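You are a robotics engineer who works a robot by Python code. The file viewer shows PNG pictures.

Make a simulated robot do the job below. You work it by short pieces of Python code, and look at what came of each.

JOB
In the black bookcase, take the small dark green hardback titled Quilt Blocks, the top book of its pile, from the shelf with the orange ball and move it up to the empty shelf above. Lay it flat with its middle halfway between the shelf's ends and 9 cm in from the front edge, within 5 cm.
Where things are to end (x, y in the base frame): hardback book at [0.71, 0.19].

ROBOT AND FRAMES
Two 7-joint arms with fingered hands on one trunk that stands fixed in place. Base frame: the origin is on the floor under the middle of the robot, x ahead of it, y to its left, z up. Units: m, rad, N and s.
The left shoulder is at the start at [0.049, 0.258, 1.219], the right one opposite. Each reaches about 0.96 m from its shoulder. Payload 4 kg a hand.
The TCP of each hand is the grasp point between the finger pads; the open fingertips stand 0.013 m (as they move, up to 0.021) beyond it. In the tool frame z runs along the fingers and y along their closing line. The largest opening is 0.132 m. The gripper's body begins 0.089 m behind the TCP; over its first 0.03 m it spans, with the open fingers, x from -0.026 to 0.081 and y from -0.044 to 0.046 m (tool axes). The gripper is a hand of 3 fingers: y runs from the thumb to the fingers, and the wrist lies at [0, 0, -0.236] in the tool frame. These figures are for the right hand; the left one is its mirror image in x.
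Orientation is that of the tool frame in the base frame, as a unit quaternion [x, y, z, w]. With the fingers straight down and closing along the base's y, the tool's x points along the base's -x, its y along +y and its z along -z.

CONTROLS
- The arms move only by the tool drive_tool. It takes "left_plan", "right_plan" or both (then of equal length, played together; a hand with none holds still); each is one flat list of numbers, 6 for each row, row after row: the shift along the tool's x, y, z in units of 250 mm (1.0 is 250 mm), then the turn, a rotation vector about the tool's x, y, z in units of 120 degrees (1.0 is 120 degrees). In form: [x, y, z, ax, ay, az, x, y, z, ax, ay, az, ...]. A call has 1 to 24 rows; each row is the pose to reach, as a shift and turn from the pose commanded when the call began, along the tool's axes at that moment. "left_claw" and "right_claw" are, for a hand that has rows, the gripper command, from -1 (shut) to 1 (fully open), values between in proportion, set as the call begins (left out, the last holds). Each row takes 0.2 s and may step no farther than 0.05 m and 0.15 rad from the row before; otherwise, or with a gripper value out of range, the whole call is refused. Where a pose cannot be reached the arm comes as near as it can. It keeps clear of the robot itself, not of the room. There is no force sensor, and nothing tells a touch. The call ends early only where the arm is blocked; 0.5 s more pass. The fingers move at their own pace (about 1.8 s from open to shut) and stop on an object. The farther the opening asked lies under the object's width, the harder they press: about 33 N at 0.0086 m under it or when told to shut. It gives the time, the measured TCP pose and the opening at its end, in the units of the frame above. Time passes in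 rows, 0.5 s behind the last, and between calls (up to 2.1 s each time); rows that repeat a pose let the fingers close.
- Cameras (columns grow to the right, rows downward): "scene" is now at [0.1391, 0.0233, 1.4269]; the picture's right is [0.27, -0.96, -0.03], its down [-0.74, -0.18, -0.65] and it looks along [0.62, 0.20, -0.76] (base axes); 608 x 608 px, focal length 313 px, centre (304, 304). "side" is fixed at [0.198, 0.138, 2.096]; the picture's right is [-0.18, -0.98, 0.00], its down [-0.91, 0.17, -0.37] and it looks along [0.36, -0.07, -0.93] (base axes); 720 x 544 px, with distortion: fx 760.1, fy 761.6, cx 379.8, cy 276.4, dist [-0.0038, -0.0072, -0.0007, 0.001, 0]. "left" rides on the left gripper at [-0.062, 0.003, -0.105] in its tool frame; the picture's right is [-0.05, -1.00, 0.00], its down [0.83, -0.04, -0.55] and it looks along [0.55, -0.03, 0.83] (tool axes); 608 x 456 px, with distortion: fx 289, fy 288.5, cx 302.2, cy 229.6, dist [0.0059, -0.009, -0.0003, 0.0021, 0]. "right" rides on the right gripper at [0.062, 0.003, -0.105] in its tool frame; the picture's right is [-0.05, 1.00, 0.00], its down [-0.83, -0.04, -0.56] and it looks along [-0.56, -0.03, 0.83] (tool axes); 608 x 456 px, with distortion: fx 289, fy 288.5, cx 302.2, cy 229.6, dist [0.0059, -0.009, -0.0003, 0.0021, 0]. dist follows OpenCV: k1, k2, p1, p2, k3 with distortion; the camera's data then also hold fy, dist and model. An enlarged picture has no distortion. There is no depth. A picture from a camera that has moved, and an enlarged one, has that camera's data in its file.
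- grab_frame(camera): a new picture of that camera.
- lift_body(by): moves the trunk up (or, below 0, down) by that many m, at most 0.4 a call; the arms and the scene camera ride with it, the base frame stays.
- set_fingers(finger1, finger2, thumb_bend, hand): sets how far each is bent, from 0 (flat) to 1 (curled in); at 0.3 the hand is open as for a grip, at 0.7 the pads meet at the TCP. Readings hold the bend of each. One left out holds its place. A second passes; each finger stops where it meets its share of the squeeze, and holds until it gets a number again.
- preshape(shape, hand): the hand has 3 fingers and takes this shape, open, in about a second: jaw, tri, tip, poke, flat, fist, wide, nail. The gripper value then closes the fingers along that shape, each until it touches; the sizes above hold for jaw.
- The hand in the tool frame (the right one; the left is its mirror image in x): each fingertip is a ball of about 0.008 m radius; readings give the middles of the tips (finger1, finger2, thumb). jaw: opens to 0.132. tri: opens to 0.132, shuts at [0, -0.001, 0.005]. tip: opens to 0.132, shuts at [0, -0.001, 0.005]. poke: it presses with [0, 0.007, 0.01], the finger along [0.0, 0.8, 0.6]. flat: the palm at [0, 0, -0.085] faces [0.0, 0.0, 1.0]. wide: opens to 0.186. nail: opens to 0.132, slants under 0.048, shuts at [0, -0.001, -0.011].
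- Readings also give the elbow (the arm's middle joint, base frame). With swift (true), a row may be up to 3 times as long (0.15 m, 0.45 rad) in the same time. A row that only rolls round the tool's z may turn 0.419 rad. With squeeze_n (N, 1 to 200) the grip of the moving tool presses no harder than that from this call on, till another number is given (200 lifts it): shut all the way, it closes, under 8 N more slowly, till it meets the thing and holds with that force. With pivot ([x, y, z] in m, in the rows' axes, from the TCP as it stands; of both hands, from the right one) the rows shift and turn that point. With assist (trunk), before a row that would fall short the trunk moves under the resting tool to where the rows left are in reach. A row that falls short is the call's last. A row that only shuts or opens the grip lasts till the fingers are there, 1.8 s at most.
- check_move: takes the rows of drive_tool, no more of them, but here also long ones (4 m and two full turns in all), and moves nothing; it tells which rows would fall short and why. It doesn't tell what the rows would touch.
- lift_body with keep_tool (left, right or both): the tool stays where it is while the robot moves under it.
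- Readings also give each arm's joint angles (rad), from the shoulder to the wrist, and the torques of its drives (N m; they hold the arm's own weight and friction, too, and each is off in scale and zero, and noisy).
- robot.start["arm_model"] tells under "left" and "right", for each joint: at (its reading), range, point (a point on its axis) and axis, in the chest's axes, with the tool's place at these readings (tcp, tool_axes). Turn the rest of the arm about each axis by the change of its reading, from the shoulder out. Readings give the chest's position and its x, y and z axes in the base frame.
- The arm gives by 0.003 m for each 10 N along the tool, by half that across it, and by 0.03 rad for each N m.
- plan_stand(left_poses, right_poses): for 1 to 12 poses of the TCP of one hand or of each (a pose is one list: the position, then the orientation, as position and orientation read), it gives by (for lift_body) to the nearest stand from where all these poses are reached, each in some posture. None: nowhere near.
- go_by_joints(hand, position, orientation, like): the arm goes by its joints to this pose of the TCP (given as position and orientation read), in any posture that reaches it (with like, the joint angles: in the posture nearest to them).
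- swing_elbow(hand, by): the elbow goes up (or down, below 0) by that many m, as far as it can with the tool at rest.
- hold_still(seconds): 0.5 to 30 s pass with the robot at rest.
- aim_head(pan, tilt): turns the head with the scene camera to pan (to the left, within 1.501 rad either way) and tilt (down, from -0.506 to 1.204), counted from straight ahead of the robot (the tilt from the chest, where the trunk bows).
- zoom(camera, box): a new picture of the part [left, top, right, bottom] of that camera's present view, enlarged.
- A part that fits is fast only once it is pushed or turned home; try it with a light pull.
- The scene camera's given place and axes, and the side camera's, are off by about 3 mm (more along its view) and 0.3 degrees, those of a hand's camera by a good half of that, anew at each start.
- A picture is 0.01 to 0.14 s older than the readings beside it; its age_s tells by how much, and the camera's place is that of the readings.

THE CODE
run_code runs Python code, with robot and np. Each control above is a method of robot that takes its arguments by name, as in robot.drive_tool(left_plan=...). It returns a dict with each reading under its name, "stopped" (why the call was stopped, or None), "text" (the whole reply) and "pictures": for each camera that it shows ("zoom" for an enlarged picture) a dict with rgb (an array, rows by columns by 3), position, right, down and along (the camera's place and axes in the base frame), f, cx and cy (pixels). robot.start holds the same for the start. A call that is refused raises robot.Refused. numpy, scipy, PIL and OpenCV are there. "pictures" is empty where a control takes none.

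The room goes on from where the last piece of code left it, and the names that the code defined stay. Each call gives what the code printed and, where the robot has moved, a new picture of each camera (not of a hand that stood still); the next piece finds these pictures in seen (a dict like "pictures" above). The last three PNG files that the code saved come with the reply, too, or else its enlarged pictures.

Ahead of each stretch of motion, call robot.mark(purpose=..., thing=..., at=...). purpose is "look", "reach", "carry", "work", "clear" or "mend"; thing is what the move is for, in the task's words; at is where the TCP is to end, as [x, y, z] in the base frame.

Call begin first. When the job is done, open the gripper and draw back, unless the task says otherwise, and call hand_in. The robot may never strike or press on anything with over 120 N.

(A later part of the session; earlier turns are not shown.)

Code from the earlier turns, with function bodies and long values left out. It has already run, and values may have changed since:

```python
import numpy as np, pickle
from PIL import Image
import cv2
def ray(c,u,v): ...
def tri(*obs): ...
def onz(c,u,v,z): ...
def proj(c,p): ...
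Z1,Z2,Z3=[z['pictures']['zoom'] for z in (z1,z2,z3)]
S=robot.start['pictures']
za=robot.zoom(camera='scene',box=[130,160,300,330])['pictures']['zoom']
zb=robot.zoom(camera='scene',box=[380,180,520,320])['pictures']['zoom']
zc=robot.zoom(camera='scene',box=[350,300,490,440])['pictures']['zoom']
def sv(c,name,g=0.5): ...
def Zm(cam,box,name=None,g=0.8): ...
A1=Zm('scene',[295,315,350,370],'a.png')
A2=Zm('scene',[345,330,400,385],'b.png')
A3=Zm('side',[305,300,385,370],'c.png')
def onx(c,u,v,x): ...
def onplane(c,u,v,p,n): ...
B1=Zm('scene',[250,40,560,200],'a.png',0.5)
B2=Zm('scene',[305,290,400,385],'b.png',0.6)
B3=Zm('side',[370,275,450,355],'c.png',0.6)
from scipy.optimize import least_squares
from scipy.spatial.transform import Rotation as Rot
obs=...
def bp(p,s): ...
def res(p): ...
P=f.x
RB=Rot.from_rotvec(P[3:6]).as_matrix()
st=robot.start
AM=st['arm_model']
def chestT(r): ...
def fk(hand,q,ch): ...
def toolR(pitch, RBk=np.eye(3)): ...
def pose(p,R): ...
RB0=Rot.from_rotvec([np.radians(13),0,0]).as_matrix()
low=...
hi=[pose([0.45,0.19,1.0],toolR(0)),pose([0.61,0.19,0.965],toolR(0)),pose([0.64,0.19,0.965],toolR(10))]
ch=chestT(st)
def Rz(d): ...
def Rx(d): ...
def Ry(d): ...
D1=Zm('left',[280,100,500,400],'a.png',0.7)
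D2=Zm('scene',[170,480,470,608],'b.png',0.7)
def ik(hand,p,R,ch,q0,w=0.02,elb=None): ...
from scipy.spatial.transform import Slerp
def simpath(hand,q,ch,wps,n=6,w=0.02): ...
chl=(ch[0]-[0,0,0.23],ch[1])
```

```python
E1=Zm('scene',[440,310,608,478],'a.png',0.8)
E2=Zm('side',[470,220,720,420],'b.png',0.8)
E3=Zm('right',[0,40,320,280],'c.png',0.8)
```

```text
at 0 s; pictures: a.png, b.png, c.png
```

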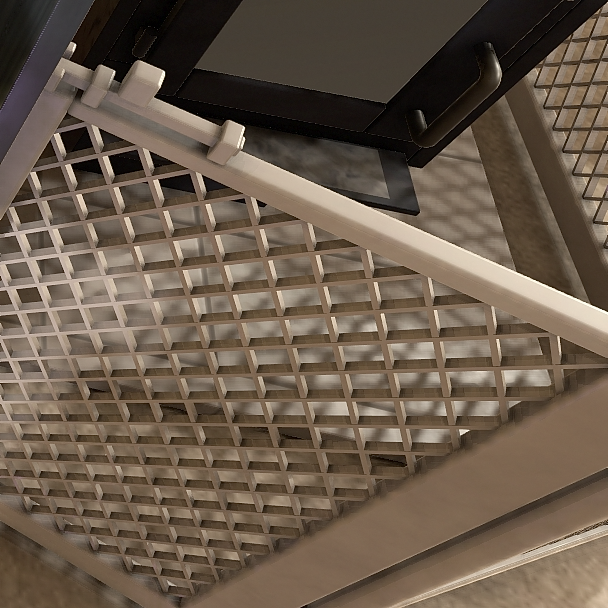

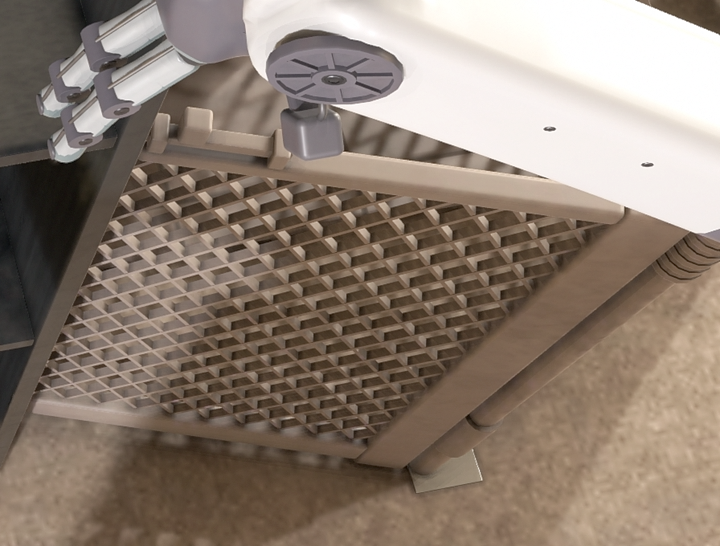

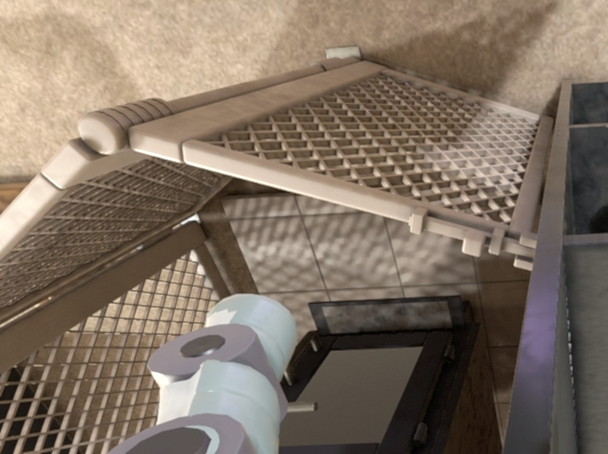

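```python
print('clip',tri((E1,147,72),(E2,199,114),(E3,474,243)))
print('clip2',tri((E1,233,130),(E3,417,222)))
print('rail end',tri((E2,624,210),(E3,183,152)))
print('foot',onz(E2,447,475,0.0),onz(E3,343,52,0))
print('post top',[onz(E3,100,133,z) for z in (0.68,0.72,0.76)])
print('ball',tri((S['scene'],236,310),(S['side'],189,349)))
print('side panel front',tri((E3,566,84),(S['scene'],388,445)))
```

```text
clip (array([ 0.6831, -0.2533,  0.7869]), [0.002, 0.0044, 0.0036])
clip2 (array([ 0.6589, -0.3115,  0.773 ]), [0.0004, 0.0004])
rail end (array([ 0.5811, -0.5353,  0.7472]), [0.0033, 0.0033])
foot [ 0.5462 -0.6307  0.    ] [ 0.5429 -0.6351  0.    ]
post top [array([ 0.5722, -0.6671,  0.68  ]), array([ 0.5663, -0.6336,  0.72  ]), array([ 0.5605, -0.6001,  0.76  ])]
ball (array([0.6818, 0.4258, 0.6624]), [0.0026, 0.0026])
side panel front (array([ 0.6297, -0.1714, -0.0267]), [0.0045, 0.0045])
at 0 s; pictures: none, as the robot has not moved
```

```python
robot.mark(purpose='reach',thing='hardback book Quilt Blocks',at=[0.722,0.033,0.633])
r=robot.lift_body(by=-0.24)
print(r['text'])
```

```text
time: 3.5
left_position: [0.4868, 0.2834, 0.9887]
left_orientation: [-0.001, 1.0, -0.001, 0.0]
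left_finger_gap: 0.1319
left_shape: jaw
left_bend: [0.3, 0.3, 0.3]
left_fingertips: [[-0.0123, 0.0743, 0.0045], [0.0115, 0.0741, 0.0044], [0.0001, -0.0753, 0.0038]]
left_joint angles: [2.955, 1.126, -1.761, 1.861, -1.019, 2.019, -0.74]
left_joint torques: [11.02, -7.86, 7.88, -4.93, 0.86, -0.03, 0.1]
left_elbow: [0.2862, 0.5473, 1.0538]
right_position: [0.5403, -0.1425, 0.9669]
right_orientation: [0.0, 1.0, 0.001, 0.001]
right_finger_gap: 0.1318
right_shape: jaw
right_bend: [0.3, 0.3, 0.3]
right_fingertips: [[0.0114, 0.0735, 0.0055], [-0.0118, 0.0738, 0.0045], [-0.0002, -0.075, 0.0043]]
right_joint angles: [2.452, 0.738, -1.134, 2.035, 2.164, -2.011, -0.075]
right_joint torques: [16.83, -1.46, 11.81, -2.98, -0.8, 0.16, -0.08]
right_elbow: [0.4199, -0.4661, 1.0325]
trunk travel left (down, up): [-0.01, 0.452]
chest position: [0.142, 0.0004, 0.94]
chest axes: [[0.867, -0.0002, -0.4984], [0.0, 1.0, -0.0005], [0.4984, 0.0005, 0.867]]
head pan, tilt: [0.272, 0.75]
at 4 s; pictures: scene, right, left, side
```

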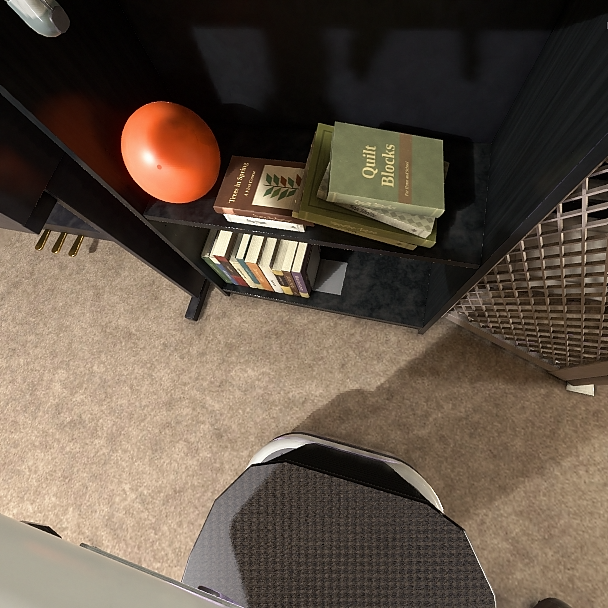

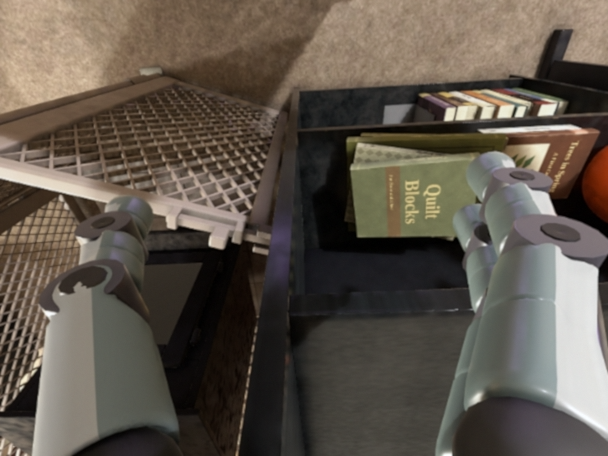

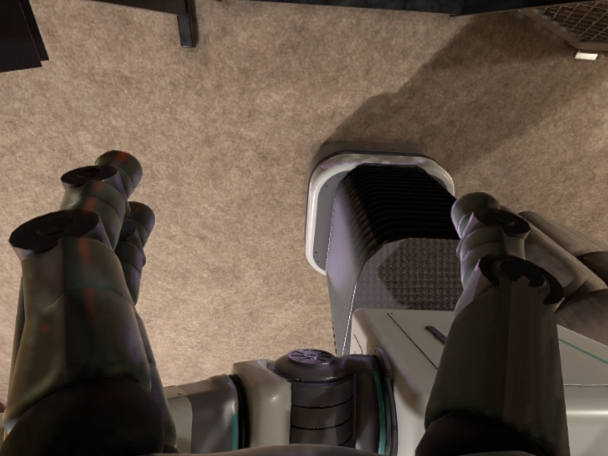

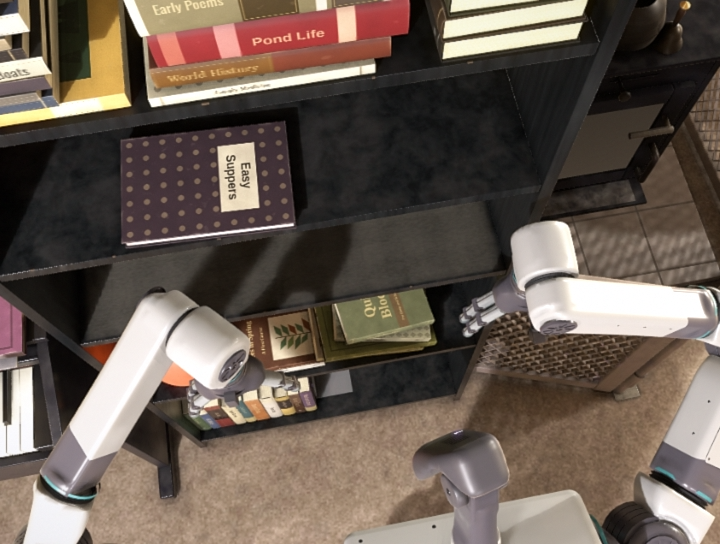

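```python
print(seen['scene']['position'],seen['scene']['along'])
F1=Zm('scene',[285,105,455,275],'a.png',0.8)
F2=Zm('right',[335,120,505,250],'b.png',0.8)
for nm,c in(('F1',F1),('F2',F2)):
    print(nm,[proj(c,bp(P,s)).round() for s in [(-1,1,0),(-1,-1,0),(1,-1,0),(1,1,0),(-1,1,-1),(-1,-1,-1)]])
```

```text
[0.3363 0.0229 1.0795] [ 0.2714  0.1963 -0.9422]
F1 [array([153., 321.]), array([566., 383.]), array([563., 133.]), array([180.,  70.]), array([145., 351.]), array([541., 410.])]
F2 [array([516., 139.]), array([ 64., 174.]), array([ 85., 413.]), array([472., 409.]), array([502., 120.]), array([ 68., 156.])]
at 4 s; pictures: a.png, b.png
```

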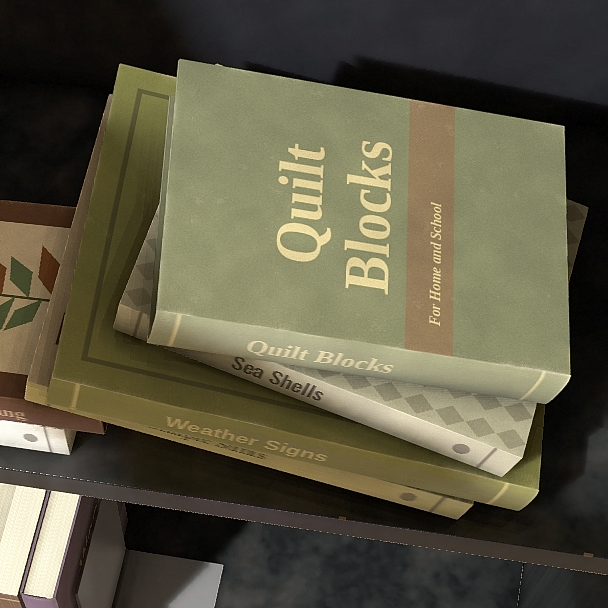

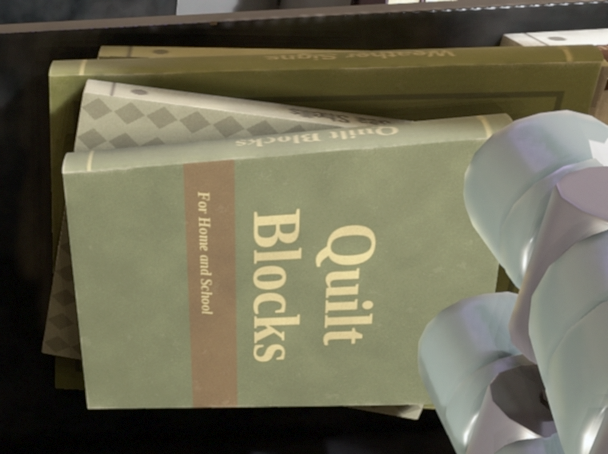

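```python
camof={}
for c in (Z1,A1,A2,B1,B2,F1,za,zb,zc): camof[id(c)]=0
for c in (Z2,A3,B3): camof[id(c)]=1
for c in (Z3,F2): camof[id(c)]=2
def corr(c,e):
    M=np.array([c['right'],c['down'],c['along']]).T
    M2=M@Rot.from_rotvec(e[3:]).as_matrix()
    d=dict(c);d['position']=c['position']+M@e[:3];d['right'],d['down'],d['along']=M2.T
    return d
obs2=obs+[(F1,156,310,(-1,1,0)),(F1,570,373,(-1,-1,0)),(F1,564,126,(1,-1,0)),(F1,178,59,(1,1,0)),(F1,147,343,(-1,1,-1)),(F1,546,403,(-1,-1,-1)),
  (F2,62,174,(-1,-1,0)),(F2,87,409,(1,-1,0)),(F2,66,153,(-1,-1,-1))]
ties={'pin1':[(Z1,334,482),(Z2,456,449),(Z3,220,129),(F1,342,518)],
 'pin2':[(Z1,537,528),(Z2,711,403),(Z3,17,142),(F1,588,555)],
 'pinU':[(Z1,467,7),(Z2,523,121),(Z3,427,381)],
 'SSFRb':[(A2,402,443),(B3,487,453),(F1,503,475),(F2,88,80)],
 'SSFRt':[(A2,431,413),(B3,503,432),(F1,523,455),(F2,84,93)],
 'SSFLt':[(A1,298,263),(A3,291,295),(F1,119,305)],
 'SSFLb':[(A1,282,297),(A3,276,320),(F1,113,328)],
 'SSBR':[(B2,565,252),(F1,587,208),(F2,42,352)],
 'WSFRt':[(A2,466,474),(B3,542,452),(F1,538,489),(F2,48,77)],
 'WSFLt':[(A1,176,374),(A3,215,455),(F1,53,377)],
 'WSFLb':[(A1,153,416),(A3,202,486),(F1,48,407)]}
tk=list(ties);t0=np.concatenate([tri(*ties[k])[0] for k in tk])
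sig=np.array([.002,.002,.004,.004,.004,.004]*2+[.0012,.0012,.002,.002,.002,.002])
def res2(x):
    p=x[:9];E=x[9:27].reshape(3,6);T=x[27:].reshape(-1,3);r=list(x[9:27]/sig)
    def add(c,u,v,X):
        o,d=ray(corr(c,E[camof[id(c)]]),u,v);q=X-o;r.extend((q-d*(q@d))/0.001)
    for c,u,v,s in obs2: add(c,u,v,bp(p,s))
    for k,X in zip(tk,T):
        for c,u,v in ties[k]: add(c,u,v,X)
    return np.array(r)
f=least_squares(res2,np.r_[P,np.zeros(18),t0])
P=f.x[:9];CE=f.x[9:27].reshape(3,6);T=dict(zip(tk,f.x[27:].reshape(-1,3)))
print(P.round(4),np.abs(f.fun[18:]).max(),np.std(f.fun[18:]));print(CE.round(4))
RB=Rot.from_rotvec(P[3:6]).as_matrix();print(RB.round(3))
for k in tk: print(k,T[k].round(4),(RB.T@(T[k]-P[:3])).round(4))
print('upper shelf underside',onx(corr(zb,CE[0]),350,523,T['pinU'][0]),onx(corr(zb,CE[0]),360,499,T['pinU'][0]))
```

```text
[0.7232 0.0332 0.6385 0.2386 0.0121 0.1343 0.1396 0.1893 0.023 ] 1.3685398898402035 0.2655673768594311
[[ 0.0006  0.0021  0.0073  0.0007 -0.0008  0.0001]
 [ 0.0003 -0.0002 -0.0006  0.0013  0.0018 -0.0006]
 [ 0.0004  0.0006  0.0002 -0.0005  0.0003  0.0007]]
[[ 0.991 -0.131  0.028]
 [ 0.134  0.963 -0.235]
 [ 0.004  0.236  0.972]]
pin1 [0.6221 0.0196 0.5349] [-0.1023 -0.0243 -0.1003]
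pin2 [ 0.6229 -0.1022  0.5332] [-0.1179 -0.1421 -0.0734]
pinU [0.623  0.0044 0.9503] [-0.1019  0.0592  0.3069]
SSFRb [ 0.6349 -0.0505  0.5764] [-0.099  -0.0837 -0.0431]
SSFRt [ 0.6355 -0.0551  0.5942] [-0.0989 -0.0839 -0.0248]
SSFLt [0.6582 0.1372 0.6394] [-0.0504  0.1089 -0.0254]
SSFLb [0.6579 0.1418 0.6217] [-0.0501  0.1092 -0.0437]
SSBR [ 0.7849 -0.0699  0.587 ] [ 0.0472 -0.1195 -0.0241]
WSFRt [ 0.6351 -0.0687  0.5673] [-0.1012 -0.1034 -0.0477]
WSFLt [0.6241 0.1628 0.6263] [-0.0808  0.1349 -0.0451]
WSFLb [0.6229 0.1686 0.6033] [-0.0814  0.1352 -0.0689]
upper shelf underside [ 0.623  -0.1548  0.9337] [ 0.623  -0.1537  0.95  ]
at 4 s; pictures: none, as the robot has not moved
```

```python
from scipy.interpolate import CubicSpline, PchipInterpolator
from scipy.spatial.transform import RotationSpline
def meas(r,h='right'): return np.array(r[h+'_position']),Rot.from_quat(r[h+'_orientation']).as_matrix()
def mkpath(start,wps,vmax=0.04,wmax=0.12,ease=True,nmin=2):
    pts=[start]+[(np.array(p,float),R) for p,R in wps]
    d=[max(np.linalg.norm(b[0]-a[0])/vmax,np.linalg.norm(Rot.from_matrix(a[1].T@b[1]).as_rotvec())/wmax,1e-3) for a,b in zip(pts[:-1],pts[1:])]
    t=np.r_[0,np.cumsum(d)]
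    ps=PchipInterpolator(t,np.array([p for p,_ in pts]))
    R0=pts[-1][1]
    rs=PchipInterpolator(t,np.array([Rot.from_matrix(R0.T@R).as_rotvec() for _,R in pts]))
    n=max(nmin,int(np.ceil(t[-1]+(2 if ease else 0))))
    if ease and n>3:
        v=np.ones(n);v[0]=0.5;v[-1]=0.3;v[-2]=0.7
        s=np.cumsum(v)/v.sum()*t[-1]
    else: s=np.linspace(0,t[-1],n+1)[1:]
    return [(ps(x),R0@Rot.from_rotvec(rs(x)).as_matrix()) for x in s]
def rows(start,path):
    p0,R0=start;out=[]
    for p,R in path:
        out+=list(R0.T@(p-p0)/0.25)+list(Rot.from_matrix(R0.T@R).as_rotvec()/np.radians(120))
    return [float(x) for x in out]
def steps(start,path):
    a=[start]+path
    return max(np.linalg.norm(y[0]-x[0]) for x,y in zip(a[:-1],a[1:])),max(np.linalg.norm(Rot.from_matrix(x[1].T@y[1]).as_rotvec()) for x,y in zip(a[:-1],a[1:]))
def armpts(pts,ax):
    # sample spheres (centre, radius) for wrist housing and forearm
    W=pts[5];a6=ax[5];E=pts[3];Fp=pts[4]
    out=[(W+a6*s,0.042) for s in(-0.02,0,0.02)]
    dirf=(W-Fp)/np.linalg.norm(W-Fp)
    for s in np.linspace(0,0.25,11): out.append((W-a6*0.07-dirf*s,0.043))
    return out
boxes={'ballshelf':([0.621,-0.156,0.516],[0.9,0.536,0.534]),'target':([0.621,-0.156,0.933],[0.9,0.536,0.951]),'upper':([0.621,-0.156,1.22],[0.9,0.536,1.24]),'sideR':([0.613,-0.178,0],[0.9,-0.155,2]),'sideL':([0.613,0.534,0],[0.9,0.558,2])}
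def clear(sph):
    best=(9,None)
    for c,rad in sph:
        for k,(a,b) in boxes.items():
            d=np.linalg.norm(np.maximum(0,np.maximum(np.array(a)-c,c-np.array(b))))-rad
            if d<best[0]: best=(round(float(d),3),k)
    return best
def sim(r,path,h='right',w=0.02,every=1):
    q=np.array(r[h+'_joint angles']);ch=chestT(r)
    for i,(p,R) in enumerate(path):
        q,e,er,pts,ax=ik(h,p,R,ch,q,w)
        hand=[(p+R@np.array(v),rad) for v,rad in(((0,0.1,-0.013),0.01),((0,-0.1,-0.013),0.01),((0,0.07,-0.055),0.012),((0,0,-0.12),0.048),((0.062,0,-0.11),0.022))]
        if i%every==0 or i==len(path)-1: print(i,p.round(3),q.round(2),round(e,3),'E',pts[3].round(3),'W',pts[5].round(3),clear(armpts(pts,ax)),clear(hand))
    return q
cmd=meas(r)
def B(x,y,z): return P[:3]+RB@np.array([x,y,z])
Rpre=toolR(66,RB)
Rmid=Slerp([0,1],Rot.from_matrix([cmd[1],Rpre]))(0.42).as_matrix()
Rm2=Slerp([0,1],Rot.from_matrix([cmd[1],Rpre]))(0.85).as_matrix()
ppre=B(-0.11,0,0.024)
path1=mkpath(cmd,[([0.515,-0.085,0.845],Rmid),([0.545,-0.02,0.72],Rm2),(ppre,Rpre)],vmax=0.04,wmax=0.115)
print(len(path1),steps(cmd,path1))
path2=mkpath(path1[-1],[(B(-0.03,0,0.012),toolR(76,RB)),(B(-0.0015,0,-0.009),toolR(90,RB))],vmax=0.02,wmax=0.07)
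sim(r,path1+path2)
print(robot.check_move(right_plan=rows(cmd,path1))['text'])
print(robot.check_move(right_plan=rows(cmd,path1[1::2]+path2))['text'])
```

```text
16 (np.float64(0.03804975272907726), np.float64(0.11359339199152013))
0 [ 0.536 -0.138  0.957] [ 2.43  0.75 -1.15  2.07  2.15 -1.97 -0.02] 0.0 E [ 0.421 -0.469  1.026] W [ 0.535 -0.143  1.193] (0.018, 'sideR') (0.031, 'sideR')
1 [ 0.529 -0.128  0.936] [ 2.41  0.78 -1.16  2.14  2.13 -1.89  0.1 ] 0.0 E [ 0.417 -0.477  1.019] W [ 0.525 -0.142  1.172] (0.028, 'sideR') (0.041, 'sideR')
2 [ 0.523 -0.119  0.915] [ 2.39  0.8  -1.18  2.21  2.1  -1.81  0.22] 0.0 E [ 0.414 -0.483  1.011] W [ 0.515 -0.14   1.151] (0.037, 'sideR') (0.049, 'sideR')
3 [ 0.519 -0.109  0.895] [ 2.37  0.83 -1.21  2.27  2.05 -1.74  0.34] 0.0 E [ 0.411 -0.488  1.004] W [ 0.507 -0.138  1.129] (0.046, 'sideR') (0.057, 'sideR')
4 [ 0.516 -0.099  0.874] [ 2.35  0.84 -1.23  2.33  2.   -1.67  0.46] 0.0 E [ 0.41  -0.492  0.996] W [ 0.499 -0.135  1.107] (0.054, 'sideR') (0.058, 'target')
5 [ 0.515 -0.089  0.854] [ 2.32  0.85 -1.27  2.38  1.93 -1.6   0.59] 0.0 E [ 0.41  -0.494  0.988] W [ 0.492 -0.131  1.085] (0.062, 'sideR') (0.061, 'target')
6 [ 0.515 -0.079  0.833] [ 2.29  0.86 -1.31  2.43  1.84 -1.54  0.72] 0.0 E [ 0.411 -0.495  0.98 ] W [ 0.486 -0.127  1.062] (0.069, 'sideR') (0.064, 'target')
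7 [ 0.517 -0.069  0.813] [ 2.26  0.85 -1.35  2.46  1.74 -1.48  0.85] 0.0 E [ 0.414 -0.494  0.971] W [ 0.481 -0.122  1.04 ] (0.076, 'sideR') (0.069, 'target')
8 [ 0.521 -0.058  0.792] [ 2.22  0.84 -1.4   2.49  1.63 -1.43  0.99] 0.0 E [ 0.418 -0.492  0.962] W [ 0.477 -0.116  1.017] (0.082, 'sideR') (0.077, 'target')
9 [ 0.526 -0.048  0.772] [ 2.18  0.83 -1.45  2.51  1.5  -1.4   1.13] 0.0 E [ 0.424 -0.487  0.95 ] W [ 0.474 -0.108  0.994] (0.087, 'sideR') (0.083, 'target')
10 [ 0.533 -0.037  0.751] [ 2.14  0.8  -1.51  2.51  1.37 -1.37  1.27] 0.0 E [ 0.431 -0.481  0.938] W [ 0.472 -0.1    0.971] (0.09, 'target') (0.09, 'target')
11 [ 0.541 -0.025  0.73 ] [ 2.09  0.77 -1.56  2.5   1.24 -1.35  1.41] 0.0 E [ 0.439 -0.472  0.924] W [ 0.473 -0.09   0.947] (0.088, 'target') (0.096, 'sideR')
12 [ 0.553 -0.014  0.708] [ 2.04  0.73 -1.61  2.46  1.11 -1.33  1.52] 0.0 E [ 0.447 -0.461  0.908] W [ 0.477 -0.078  0.922] (0.083, 'target') (0.099, 'sideR')
13 [ 0.58  -0.001  0.685] [ 1.99  0.68 -1.65  2.37  1.01 -1.3   1.59] 0.0 E [ 0.456 -0.447  0.893] W [ 0.498 -0.065  0.897] (0.067, 'target') (0.095, 'sideR')
14 [0.604 0.009 0.669] [ 1.96  0.63 -1.67  2.29  0.95 -1.27  1.63] 0.0 E [ 0.462 -0.435  0.882] W [ 0.517 -0.055  0.879] (0.055, 'target') (0.094, 'sideR')
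15 [0.615 0.013 0.661] [ 1.95  0.62 -1.68  2.25  0.93 -1.26  1.65] 0.0 E [ 0.464 -0.429  0.877] W [ 0.526 -0.051  0.871] (0.052, 'target') (0.094, 'sideR')
16 [0.626 0.014 0.661] [ 1.95  0.6  -1.67  2.21  0.96 -1.25  1.61] 0.0 E [ 0.467 -0.426  0.879] W [ 0.54  -0.049  0.871] (0.041, 'target') (0.093, 'sideR')
17 [0.647 0.018 0.659] [ 1.96  0.58 -1.65  2.13  1.04 -1.23  1.55] 0.0 E [ 0.472 -0.417  0.881] W [ 0.568 -0.045  0.872] (0.022, 'target') (0.093, 'sideR')
18 [0.665 0.021 0.656] [ 1.96  0.54 -1.63  2.04  1.11 -1.22  1.47] 0.0 E [ 0.477 -0.408  0.882] W [ 0.595 -0.042  0.873] (0.013, 'target') (0.096, 'sideR')
19 [0.681 0.024 0.654] [ 1.97  0.51 -1.62  1.96  1.19 -1.22  1.4 ] 0.0 E [ 0.482 -0.397  0.883] W [ 0.62  -0.039  0.873] (0.013, 'target') (0.099, 'sideR')
20 [0.693 0.026 0.65 ] [ 1.97  0.48 -1.6   1.88  1.26 -1.23  1.33] 0.0 E [ 0.486 -0.387  0.883] W [ 0.642 -0.035  0.873] (0.015, 'target') (0.098, 'ballshelf')
21 [0.703 0.029 0.646] [ 1.96  0.44 -1.58  1.79  1.33 -1.24  1.27] 0.0 E [ 0.491 -0.375  0.883] W [ 0.664 -0.032  0.871] (0.017, 'target') (0.097, 'ballshelf')
22 [0.711 0.031 0.642] [ 1.96  0.4  -1.57  1.7   1.41 -1.27  1.19] 0.0 E [ 0.495 -0.362  0.882] W [ 0.686 -0.028  0.869] (0.021, 'target') (0.097, 'ballshelf')
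23 [0.718 0.033 0.636] [ 1.95  0.36 -1.55  1.61  1.48 -1.3   1.12] 0.0 E [ 0.499 -0.347  0.88 ] W [ 0.708 -0.024  0.865] (0.016, 'sideR') (0.097, 'ballshelf')
24 [0.721 0.034 0.632] [ 1.95  0.32 -1.54  1.54  1.53 -1.33  1.07] 0.0 E [ 0.502 -0.336  0.878] W [ 0.722 -0.022  0.861] (0.012, 'sideR') (0.098, 'ballshelf')
25 [0.721 0.035 0.63 ] [ 1.95  0.31 -1.54  1.51  1.55 -1.35  1.05] 0.0 E [ 0.503 -0.332  0.877] W [ 0.728 -0.02   0.859] (0.011, 'sideR') (0.098, 'ballshelf')
every row is in reach
right fingertips at the last pose, as now bent (base frame): [[0.683, 0.026, 0.688], [0.686, 0.002, 0.682], [0.548, 0.01, 0.627]]
every row is in reach
right fingertips at the last pose, as now bent (base frame): [[0.793, 0.055, 0.627], [0.796, 0.032, 0.621], [0.647, 0.024, 0.625]]
at 4 s; pictures: scene, side
```

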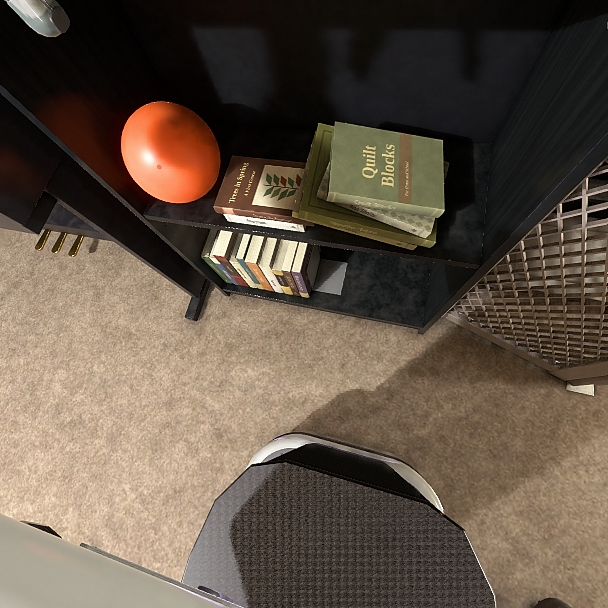

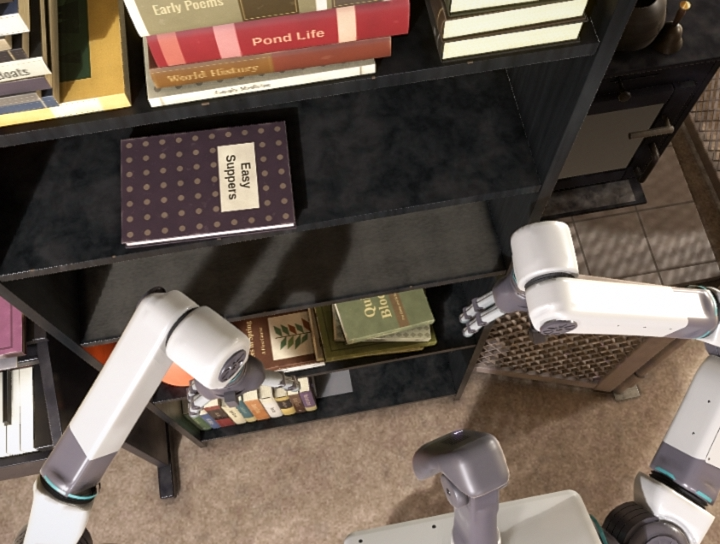

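```python
G1=Zm('side',[480,200,720,381])
o=fk('right',r['right_joint angles'],chestT(r));pts,ax=o[2],o[3]
W=pts[5];a6=ax[5];df=(W-pts[4])/np.linalg.norm(W-pts[4]);print(np.linalg.norm(W-pts[4]),a6,df,W,pts[4],pts[3])
im=G1['rgb'].copy()
for s in np.arange(0,0.31,0.05):
    for k in np.arange(-0.1,0.061,0.02):
        u=proj(G1,W-df*s+a6*k);cv2.circle(im,(int(u[0]),int(u[1])),2,(255,0,0) if abs(k)<1e-6 else (0,0,255),-1)
Image.fromarray(im).resize((1440,1086)).save('a.png')
```

```text
0.2614644747042616 [ 0.99719793 -0.07515417  0.00527101] [0.31212131 0.85358457 0.41710152] [ 0.53538524 -0.14509911  1.20789125] [ 0.45377661 -0.36828115  1.09883402] [ 0.42056449 -0.46604117  1.03154596]
at 4 s; pictures: a.png
```

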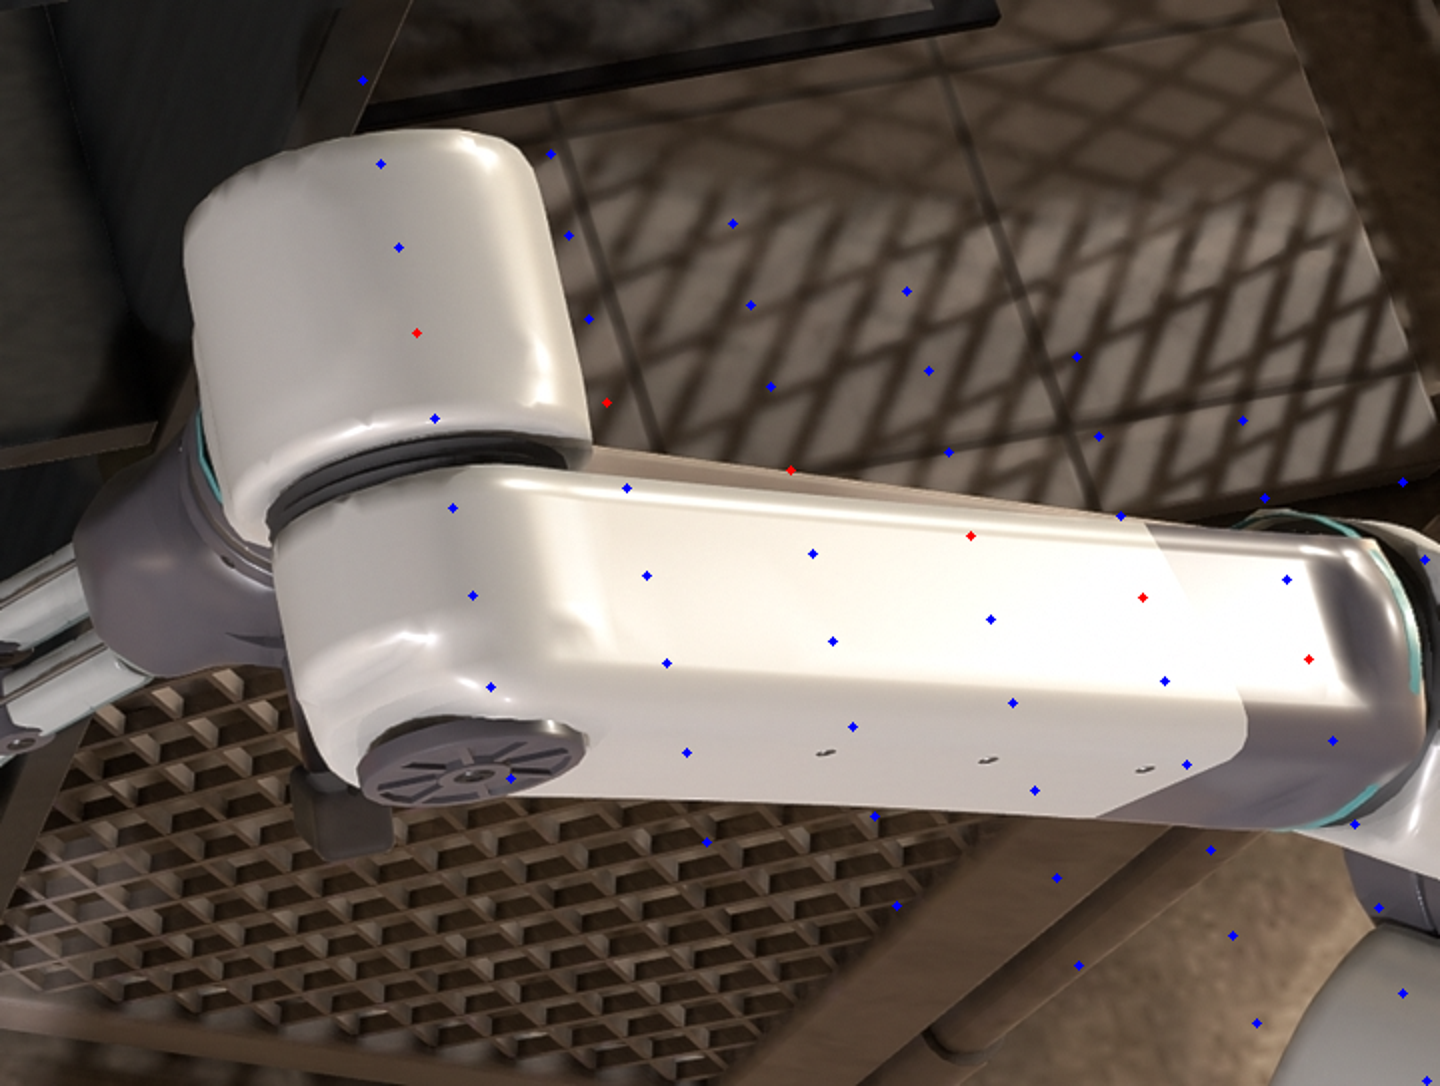

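```python
def armpts(pts,ax):
    W=pts[5];a6=ax[5];E=pts[3];Fp=pts[4]
    out=[(W+a6*s,0.041) for s in(-0.02,0,0.015)]
    for s in np.linspace(0,1,14): out.append(((W-a6*0.068)*(1-s)+Fp*s,0.042))
    for s in np.linspace(0,1,4): out.append((Fp*(1-s)+E*s,0.052))
    return out
def clr_all(sph,keys=('target','sideR')):
    o={}
    for k in keys:
        a,b=boxes[k]
        o[k]=round(float(min(np.linalg.norm(np.maximum(0,np.maximum(np.array(a)-c,c-np.array(b))))-rad for c,rad in sph)),3)
    return o
ch=chestT(r)
def Rg(pitch,lean): return RB@Rx(-lean)@toolR(pitch)
qg=np.array([1.95,0.31,-1.54,1.51,1.55,-1.35,1.05])
for lean in (0,8,12):
    q=qg
    for ez in (0.88,0.82,0.78,0.74,0.71):
        q,e,er,pts,ax=ik('right',B(-0.0015,0,-0.008),Rg(90,lean),ch,q,0.002,elb=ez)
        print(lean,ez,q.round(2),round(e,4),pts[3].round(3),pts[5].round(3),clr_all(armpts(pts,ax)))
```

```text
0 0.88 [ 1.96  0.31 -1.54  1.51  1.56 -1.34  1.05] 0.0 [ 0.503 -0.332  0.88 ] [ 0.728 -0.021  0.86 ] {'target': 0.02, 'sideR': -0.032}
0 0.82 [ 1.75  0.27 -1.29  1.5   1.35 -1.52  1.03] 0.0 [ 0.492 -0.321  0.82 ] [ 0.728 -0.021  0.86 ] {'target': 0.023, 'sideR': -0.026}
0 0.78 [ 1.61  0.21 -1.1   1.49  1.19 -1.65  0.98] 0.0 [ 0.479 -0.302  0.78 ] [ 0.728 -0.021  0.86 ] {'target': 0.022, 'sideR': -0.017}
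0 0.74 [ 1.46  0.1  -0.9   1.47  0.98 -1.8   0.9 ] 0.0 [ 0.46  -0.268  0.74 ] [ 0.728 -0.021  0.86 ] {'target': 0.021, 'sideR': 0.002}
0 0.71 [ 1.34 -0.06 -0.68  1.44  0.71 -1.93  0.77] 0.0 [ 0.436 -0.217  0.71 ] [ 0.728 -0.021  0.86 ] {'target': 0.019, 'sideR': 0.03}
8 0.88 [ 1.96  0.23 -1.55  1.46  1.49 -1.46  1.09] 0.0 [ 0.508 -0.306  0.88 ] [0.724 0.012 0.866] {'target': 0.02, 'sideR': -0.024}
8 0.82 [ 1.75  0.19 -1.29  1.45  1.26 -1.64  1.05] 0.0 [ 0.496 -0.295  0.82 ] [0.724 0.012 0.866] {'target': 0.022, 'sideR': -0.015}
8 0.78 [ 1.61  0.13 -1.11  1.44  1.08 -1.77  1.  ] 0.0 [ 0.482 -0.274  0.78 ] [0.724 0.012 0.866] {'target': 0.022, 'sideR': -0.002}
8 0.74 [ 1.46  0.01 -0.89  1.41  0.83 -1.91  0.88] 0.0 [ 0.46  -0.236  0.74 ] [0.724 0.012 0.866] {'target': 0.021, 'sideR': 0.019}
8 0.71 [ 1.34 -0.17 -0.67  1.36  0.51 -2.01  0.71] 0.0 [ 0.432 -0.182  0.714] [0.724 0.012 0.866] {'target': 0.02, 'sideR': 0.051}
12 0.88 [ 1.96  0.19 -1.55  1.43  1.46 -1.52  1.1 ] 0.0 [ 0.509 -0.293  0.88 ] [0.721 0.028 0.867] {'target': 0.021, 'sideR': -0.019}
12 0.82 [ 1.76  0.15 -1.3   1.42  1.22 -1.7   1.06] 0.0 [ 0.497 -0.281  0.82 ] [0.721 0.028 0.867] {'target': 0.023, 'sideR': -0.01}
12 0.78 [ 1.62  0.09 -1.11  1.4   1.03 -1.83  0.99] 0.0 [ 0.482 -0.259  0.78 ] [0.721 0.028 0.867] {'target': 0.023, 'sideR': 0.003}
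12 0.74 [ 1.46 -0.04 -0.89  1.37  0.75 -1.96  0.87] 0.0 [ 0.458 -0.219  0.74 ] [0.721 0.028 0.867] {'target': 0.023, 'sideR': 0.025}
12 0.71 [ 1.39 -0.14 -0.76  1.34  0.57 -2.01  0.77] 0.0001 [ 0.442 -0.191  0.725] [0.721 0.028 0.867] {'target': 0.023, 'sideR': 0.044}
at 4 s; pictures: none, as the robot has not moved
```

```python
o=fk('left',r['left_joint angles'],ch);print(np.round(o[2][3:6],3),o[3][5].round(2))
G2=Zm('side',[0,270,360,542])
pts,ax=o[2],o[3];W=pts[5];a6=ax[5]
im=G2['rgb'].copy()
for sg,col in((1,(255,0,0)),(-1,(0,0,255))):
    for s in np.linspace(0,1,6):
        u=proj(G2,(W+sg*a6*0.068)*(1-s)+pts[4]*s);cv2.circle(im,(int(u[0]),int(u[1])),3,col,-1)
Image.fromarray(im).save('a.png')
def armptsL(pts,ax,sg=1):
    ax=list(ax);ax[5]=-sg*ax[5];return armpts(pts,ax)
cl=meas(r,'left')
RpreL=Rg(66,0)
sl=Slerp([0,1],Rot.from_matrix([cl[1],RpreL]))
pathL=mkpath(cl,[([0.50,0.19,0.85],sl(0.45).as_matrix()),([0.55,0.08,0.72],sl(0.85).as_matrix()),(B(-0.11,0,0.024),RpreL)],vmax=0.04,wmax=0.115)
pathL2=mkpath(pathL[-1],[(B(-0.03,0,0.012),Rg(76,0)),(B(-0.0015,0,-0.009),Rg(90,0))],vmax=0.02,wmax=0.07)
q=np.array(r['left_joint angles'])
for p,R in pathL+pathL2:
    q,e,er,pts,ax=ik('left',p,R,ch,q,0.02)
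    print(p.round(3),q.round(2),round(e,3),pts[3].round(3),pts[5].round(3),ax[5].round(2),clr_all(armptsL(pts,ax),('target','sideL')))
for ez in (0.92,0.88,0.82,0.78):
    q,e,er,pts,ax=ik('left',p,R,ch,q,0.002,elb=ez)
    print(ez,q.round(2),round(e,4),pts[3].round(3),pts[5].round(3),clr_all(armptsL(pts,ax),('target',)))
```

```text
[[0.29  0.551 1.052]
 [0.377 0.495 1.119]
 [0.483 0.283 1.229]] [0.74 0.68 0.  ]
[0.487 0.277 0.978] [ 2.94  1.12 -1.77  1.89 -1.04  1.99 -0.78] 0.0 [0.293 0.55  1.05 ] [0.486 0.274 1.215] [0.75 0.67 0.01] {'target': 0.226, 'sideL': 0.159}
[0.488 0.265 0.958] [ 2.91  1.1  -1.77  1.94 -1.07  1.96 -0.83] 0.0 [0.301 0.547 1.051] [0.484 0.253 1.194] [0.77 0.63 0.04] {'target': 0.212, 'sideL': 0.167}
[0.489 0.252 0.937] [ 2.88  1.08 -1.78  1.99 -1.1   1.92 -0.89] 0.0 [0.309 0.542 1.053] [0.482 0.232 1.173] [0.8  0.59 0.07] {'target': 0.198, 'sideL': 0.173}
[0.491 0.238 0.916] [ 2.85  1.04 -1.79  2.03 -1.13  1.88 -0.94] 0.0 [0.32  0.535 1.055] [0.48  0.211 1.151] [0.83 0.55 0.1 ] {'target': 0.181, 'sideL': 0.173}
[0.494 0.223 0.895] [ 2.82  1.   -1.79  2.06 -1.17  1.83 -0.98] 0.0 [0.333 0.527 1.058] [0.478 0.189 1.129] [0.86 0.5  0.13] {'target': 0.163, 'sideL': 0.17}
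[0.496 0.208 0.874] [ 2.79  0.95 -1.8   2.09 -1.21  1.79 -1.02] 0.0 [0.347 0.516 1.061] [0.475 0.167 1.106] [0.88 0.45 0.16] {'target': 0.145, 'sideL': 0.168}
[0.5   0.192 0.852] [ 2.76  0.89 -1.81  2.11 -1.26  1.75 -1.06] 0.0 [0.363 0.503 1.064] [0.472 0.146 1.083] [0.9  0.38 0.18] {'target': 0.126, 'sideL': 0.169}
[0.504 0.175 0.831] [ 2.72  0.83 -1.82  2.12 -1.31  1.71 -1.1 ] 0.0 [0.38  0.487 1.066] [0.47  0.124 1.059] [0.92 0.32 0.21] {'target': 0.109, 'sideL': 0.169}
[0.51  0.158 0.808] [ 2.69  0.75 -1.84  2.12 -1.36  1.67 -1.14] 0.0 [0.399 0.468 1.067] [0.468 0.102 1.034] [0.94 0.25 0.23] {'target': 0.091, 'sideL': 0.167}
[0.518 0.139 0.786] [ 2.65  0.67 -1.86  2.11 -1.42  1.63 -1.18] 0.0 [0.418 0.446 1.067] [0.468 0.08  1.009] [0.95 0.18 0.26] {'target': 0.074, 'sideL': 0.162}
[0.527 0.12  0.763] [ 2.61  0.59 -1.87  2.08 -1.48  1.6  -1.22] 0.0 [0.436 0.422 1.064] [0.47  0.058 0.984] [0.95 0.12 0.28] {'target': 0.059, 'sideL': 0.157}
[0.538 0.1   0.741] [ 2.57  0.51 -1.89  2.04 -1.53  1.56 -1.27] 0.0 [0.453 0.396 1.06 ] [0.473 0.036 0.959] [0.95 0.06 0.3 ] {'target': 0.046, 'sideL': 0.159}
[0.55 0.08 0.72] [ 2.54  0.42 -1.91  1.99 -1.59  1.54 -1.32] 0.0 [0.467 0.37  1.053] [0.478 0.015 0.936] [0.95 0.02 0.32] {'target': 0.036, 'sideL': 0.167}
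[0.567 0.059 0.7  ] [ 2.5   0.34 -1.93  1.92 -1.63  1.51 -1.38] 0.0 [0.479 0.344 1.045] [ 0.489 -0.006  0.913] [ 0.94 -0.01  0.34] {'target': 0.026, 'sideL': 0.18}
[0.589 0.036 0.68 ] [ 2.46  0.26 -1.95  1.82 -1.68  1.48 -1.46] 0.0 [0.49  0.317 1.034] [ 0.505 -0.028  0.892] [ 0.93 -0.01  0.37] {'target': 0.013, 'sideL': 0.197}
[0.607 0.02  0.667] [ 2.43  0.21 -1.97  1.74 -1.7   1.45 -1.52] 0.0 [0.496 0.299 1.025] [ 0.519 -0.044  0.877] [ 0.92 -0.    0.38] {'target': 0.006, 'sideL': 0.211}
[0.615 0.013 0.661] [ 2.42  0.18 -1.97  1.71 -1.71  1.44 -1.54] 0.0 [0.498 0.291 1.021] [ 0.526 -0.051  0.871] [0.92 0.   0.39] {'target': 0.003, 'sideL': 0.217}
[0.626 0.014 0.661] [ 2.41  0.19 -1.97  1.67 -1.7   1.44 -1.58] 0.0 [0.498 0.293 1.018] [ 0.54  -0.049  0.871] [0.92 0.04 0.39] {'target': -0.008, 'sideL': 0.215}
[0.647 0.018 0.659] [ 2.39  0.2  -1.97  1.6  -1.68  1.43 -1.66] 0.0 [0.5   0.295 1.011] [ 0.568 -0.046  0.872] [0.92 0.13 0.38] {'target': -0.027, 'sideL': 0.212}
[0.665 0.021 0.656] [ 2.36  0.2  -1.97  1.52 -1.66  1.42 -1.74] 0.0 [0.502 0.296 1.003] [ 0.595 -0.042  0.873] [0.91 0.21 0.36] {'target': -0.038, 'sideL': 0.211}
[0.681 0.024 0.654] [ 2.34  0.2  -1.96  1.44 -1.63  1.43 -1.81] 0.0 [0.504 0.295 0.995] [ 0.62  -0.039  0.873] [0.9  0.29 0.33] {'target': -0.042, 'sideL': 0.21}
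[0.693 0.026 0.65 ] [ 2.31  0.19 -1.96  1.37 -1.59  1.43 -1.88] 0.0 [0.506 0.294 0.987] [ 0.642 -0.035  0.873] [0.88 0.36 0.3 ] {'target': -0.042, 'sideL': 0.211}
[0.703 0.029 0.646] [ 2.29  0.18 -1.95  1.29 -1.56  1.45 -1.95] 0.0 [0.508 0.291 0.978] [ 0.664 -0.032  0.872] [0.86 0.43 0.27] {'target': -0.042, 'sideL': 0.213}
[0.711 0.031 0.642] [ 2.26  0.17 -1.94  1.21 -1.52  1.47 -2.01] 0.0 [0.51  0.286 0.968] [ 0.686 -0.028  0.869] [0.83 0.5  0.22] {'target': -0.042, 'sideL': 0.217}
[0.718 0.033 0.636] [ 2.22  0.15 -1.93  1.12 -1.48  1.5  -2.08] 0.0 [0.511 0.28  0.958] [ 0.707 -0.025  0.865] [0.8  0.57 0.18] {'target': -0.041, 'sideL': 0.222}
[0.721 0.034 0.632] [ 2.2   0.14 -1.93  1.05 -1.45  1.52 -2.13] 0.0 [0.512 0.275 0.95 ] [ 0.722 -0.022  0.861] [0.77 0.62 0.15] {'target': -0.043, 'sideL': 0.226}
[0.721 0.035 0.63 ] [ 2.19  0.13 -1.92  1.02 -1.44  1.53 -2.14] 0.0 [0.513 0.273 0.946] [ 0.728 -0.02   0.859] [0.76 0.64 0.13] {'target': -0.042, 'sideL': 0.228}
0.92 [ 2.1   0.16 -1.75  1.02 -1.6   1.62 -2.14] 0.0 [0.513 0.28  0.92 ] [ 0.728 -0.02   0.859] {'target': -0.024}
0.88 [ 1.95  0.17 -1.49  1.03 -1.85  1.75 -2.16] 0.0 [0.51  0.283 0.88 ] [ 0.728 -0.02   0.859] {'target': 0.009}
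0.82 [ 1.74  0.13 -1.1   1.06 -2.24  1.93 -2.24] 0.0 [0.497 0.273 0.82 ] [ 0.728 -0.02   0.859] {'target': 0.021}
0.78 [ 1.64  0.08 -0.92  1.09 -2.44  2.01 -2.31] 0.0001 [0.488 0.261 0.793] [ 0.728 -0.02   0.859] {'target': 0.021}
at 4 s; pictures: a.png
```

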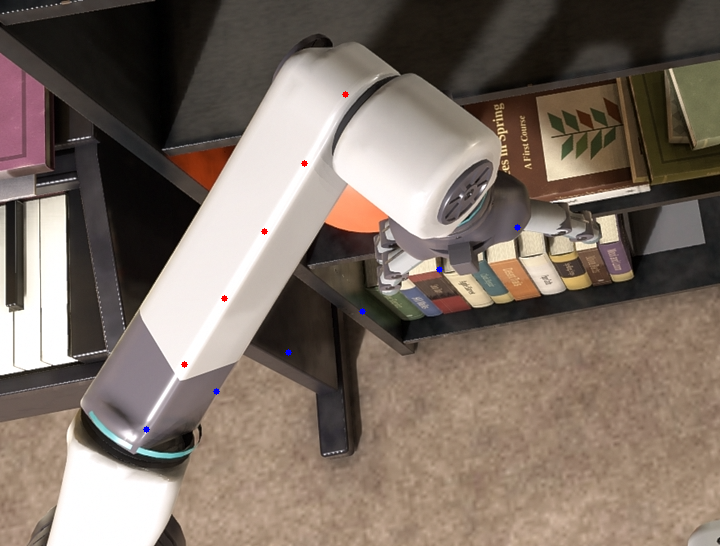

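```python
def Rh(pitch,roll=4.6,Rb=None):
    Rb=RB if Rb is None else Rb
    p=np.radians(pitch)
    M=np.array([[-np.sin(p),0,np.cos(p)],[0,1,0],[-np.cos(p),0,-np.sin(p)]])
    return Rb@M@Rot.from_rotvec([0,0,np.radians(roll)]).as_matrix()
tips=np.array(r['right_fingertips'])
def hookpose(pitch,d=0.010,gap=0.0,y=0.0,roll=4.6):
    R=Rh(pitch,roll);p=np.radians(pitch)
    mid=(tips[0]+tips[2])/2
    c=B(P[6]/2+(0.008+d*np.cos(p))/np.sin(p)+gap,y,-d)
    return c-R@mid,R
for pit in (45,50,55):
    p,R=hookpose(pit,gap=0.008)
    print(pit,p.round(3),[(RB.T@(p+R@t-P[:3])).round(4) for t in tips],'cam corner',(RB.T@(p+R@np.array([0.081,0,-0.089])-P[:3])).round(3))
    q=np.array([1.95,0.5,-1.6,1.8,1.0,-1.2,0.0])
    for ez in (0.95,0.88,0.82,0.78,0.74):
        q,e,er,pts,ax=ik('right',p,R,ch,q,0.002,elb=ez)
        print('  ',ez,q.round(2),round(e,4),pts[3].round(3),pts[5].round(3),clr_all(armpts(pts,ax)))
```

```text
45 [0.822 0.047 0.637] [array([ 0.0997,  0.0745, -0.0103]), array([0.1153, 0.0729, 0.0068]), array([ 0.0986, -0.0745, -0.0097])] cam corner [-0.02   0.007  0.003]
   0.95 [ 2.22  0.28 -2.18  1.65  0.63 -0.74  0.49] 0.0 [ 0.505 -0.329  0.95 ] [ 0.661 -0.014  0.798] {'target': 0.054, 'sideR': -0.016}
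   0.88 [ 1.99  0.36 -1.89  1.64  0.58 -0.89  0.24] 0.0 [ 0.498 -0.35   0.88 ] [ 0.661 -0.014  0.798] {'target': 0.083, 'sideR': -0.01}
   0.82 [ 1.78  0.37 -1.63  1.63  0.5  -1.    0.05] 0.0 [ 0.484 -0.352  0.82 ] [ 0.661 -0.014  0.798] {'target': 0.084, 'sideR': -0.001}
   0.78 [ 1.63  0.35 -1.46  1.62  0.44 -1.07 -0.08] 0.0 [ 0.47  -0.344  0.78 ] [ 0.661 -0.014  0.798] {'target': 0.084, 'sideR': 0.008}
   0.74 [ 1.48  0.29 -1.28  1.6   0.36 -1.13 -0.22] 0.0 [ 0.452 -0.328  0.74 ] [ 0.661 -0.014  0.798] {'target': 0.085, 'sideR': 0.019}
50 [0.82  0.047 0.636] [array([ 0.0972,  0.0745, -0.0103]), array([0.1143, 0.0729, 0.0053]), array([ 0.0961, -0.0745, -0.0097])] cam corner [-0.021  0.007  0.014]
   0.95 [ 2.22  0.29 -2.12  1.64  0.8  -0.74  0.32] 0.0 [ 0.505 -0.33   0.95 ] [ 0.674 -0.016  0.812] {'target': 0.045, 'sideR': -0.018}
   0.88 [ 1.98  0.36 -1.83  1.63  0.73 -0.91  0.11] 0.0 [ 0.499 -0.349  0.88 ] [ 0.674 -0.016  0.812] {'target': 0.071, 'sideR': -0.013}
   0.82 [ 1.77  0.36 -1.57  1.61  0.63 -1.04 -0.06] 0.0 [ 0.485 -0.348  0.82 ] [ 0.674 -0.016  0.812] {'target': 0.071, 'sideR': -0.005}
   0.78 [ 1.63  0.33 -1.4   1.6   0.56 -1.12 -0.18] 0.0 [ 0.472 -0.338  0.78 ] [ 0.674 -0.016  0.812] {'target': 0.072, 'sideR': 0.002}
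   0.74 [ 1.48  0.26 -1.21  1.58  0.46 -1.19 -0.31] 0.0 [ 0.454 -0.319  0.74 ] [ 0.674 -0.016  0.812] {'target': 0.073, 'sideR': 0.014}
55 [0.819 0.047 0.636] [array([ 0.0951,  0.0745, -0.0104]), array([0.1135, 0.0729, 0.0037]), array([ 0.0941, -0.0745, -0.0096])] cam corner [-0.021  0.007  0.024]
   0.95 [ 2.21  0.29 -2.07  1.61  0.99 -0.75  0.15] 0.0 [ 0.505 -0.329  0.95 ] [ 0.69  -0.017  0.824] {'target': 0.035, 'sideR': -0.022}
   0.88 [ 1.98  0.35 -1.77  1.6   0.87 -0.94 -0.02] 0.0 [ 0.5   -0.345  0.88 ] [ 0.69  -0.017  0.824] {'target': 0.06, 'sideR': -0.019}
   0.82 [ 1.77  0.34 -1.52  1.58  0.76 -1.08 -0.17] 0.0 [ 0.487 -0.342  0.82 ] [ 0.69  -0.017  0.824] {'target': 0.061, 'sideR': -0.012}
   0.78 [ 1.62  0.3  -1.34  1.57  0.67 -1.17 -0.27] 0.0 [ 0.474 -0.33   0.78 ] [ 0.69  -0.017  0.824] {'target': 0.062, 'sideR': -0.003}
   0.74 [ 1.48  0.23 -1.15  1.55  0.55 -1.26 -0.4 ] 0.0 [ 0.456 -0.307  0.74 ] [ 0.69  -0.017  0.824] {'target': 0.062, 'sideR': 0.01}
at 4 s; pictures: none, as the robot has not moved
```

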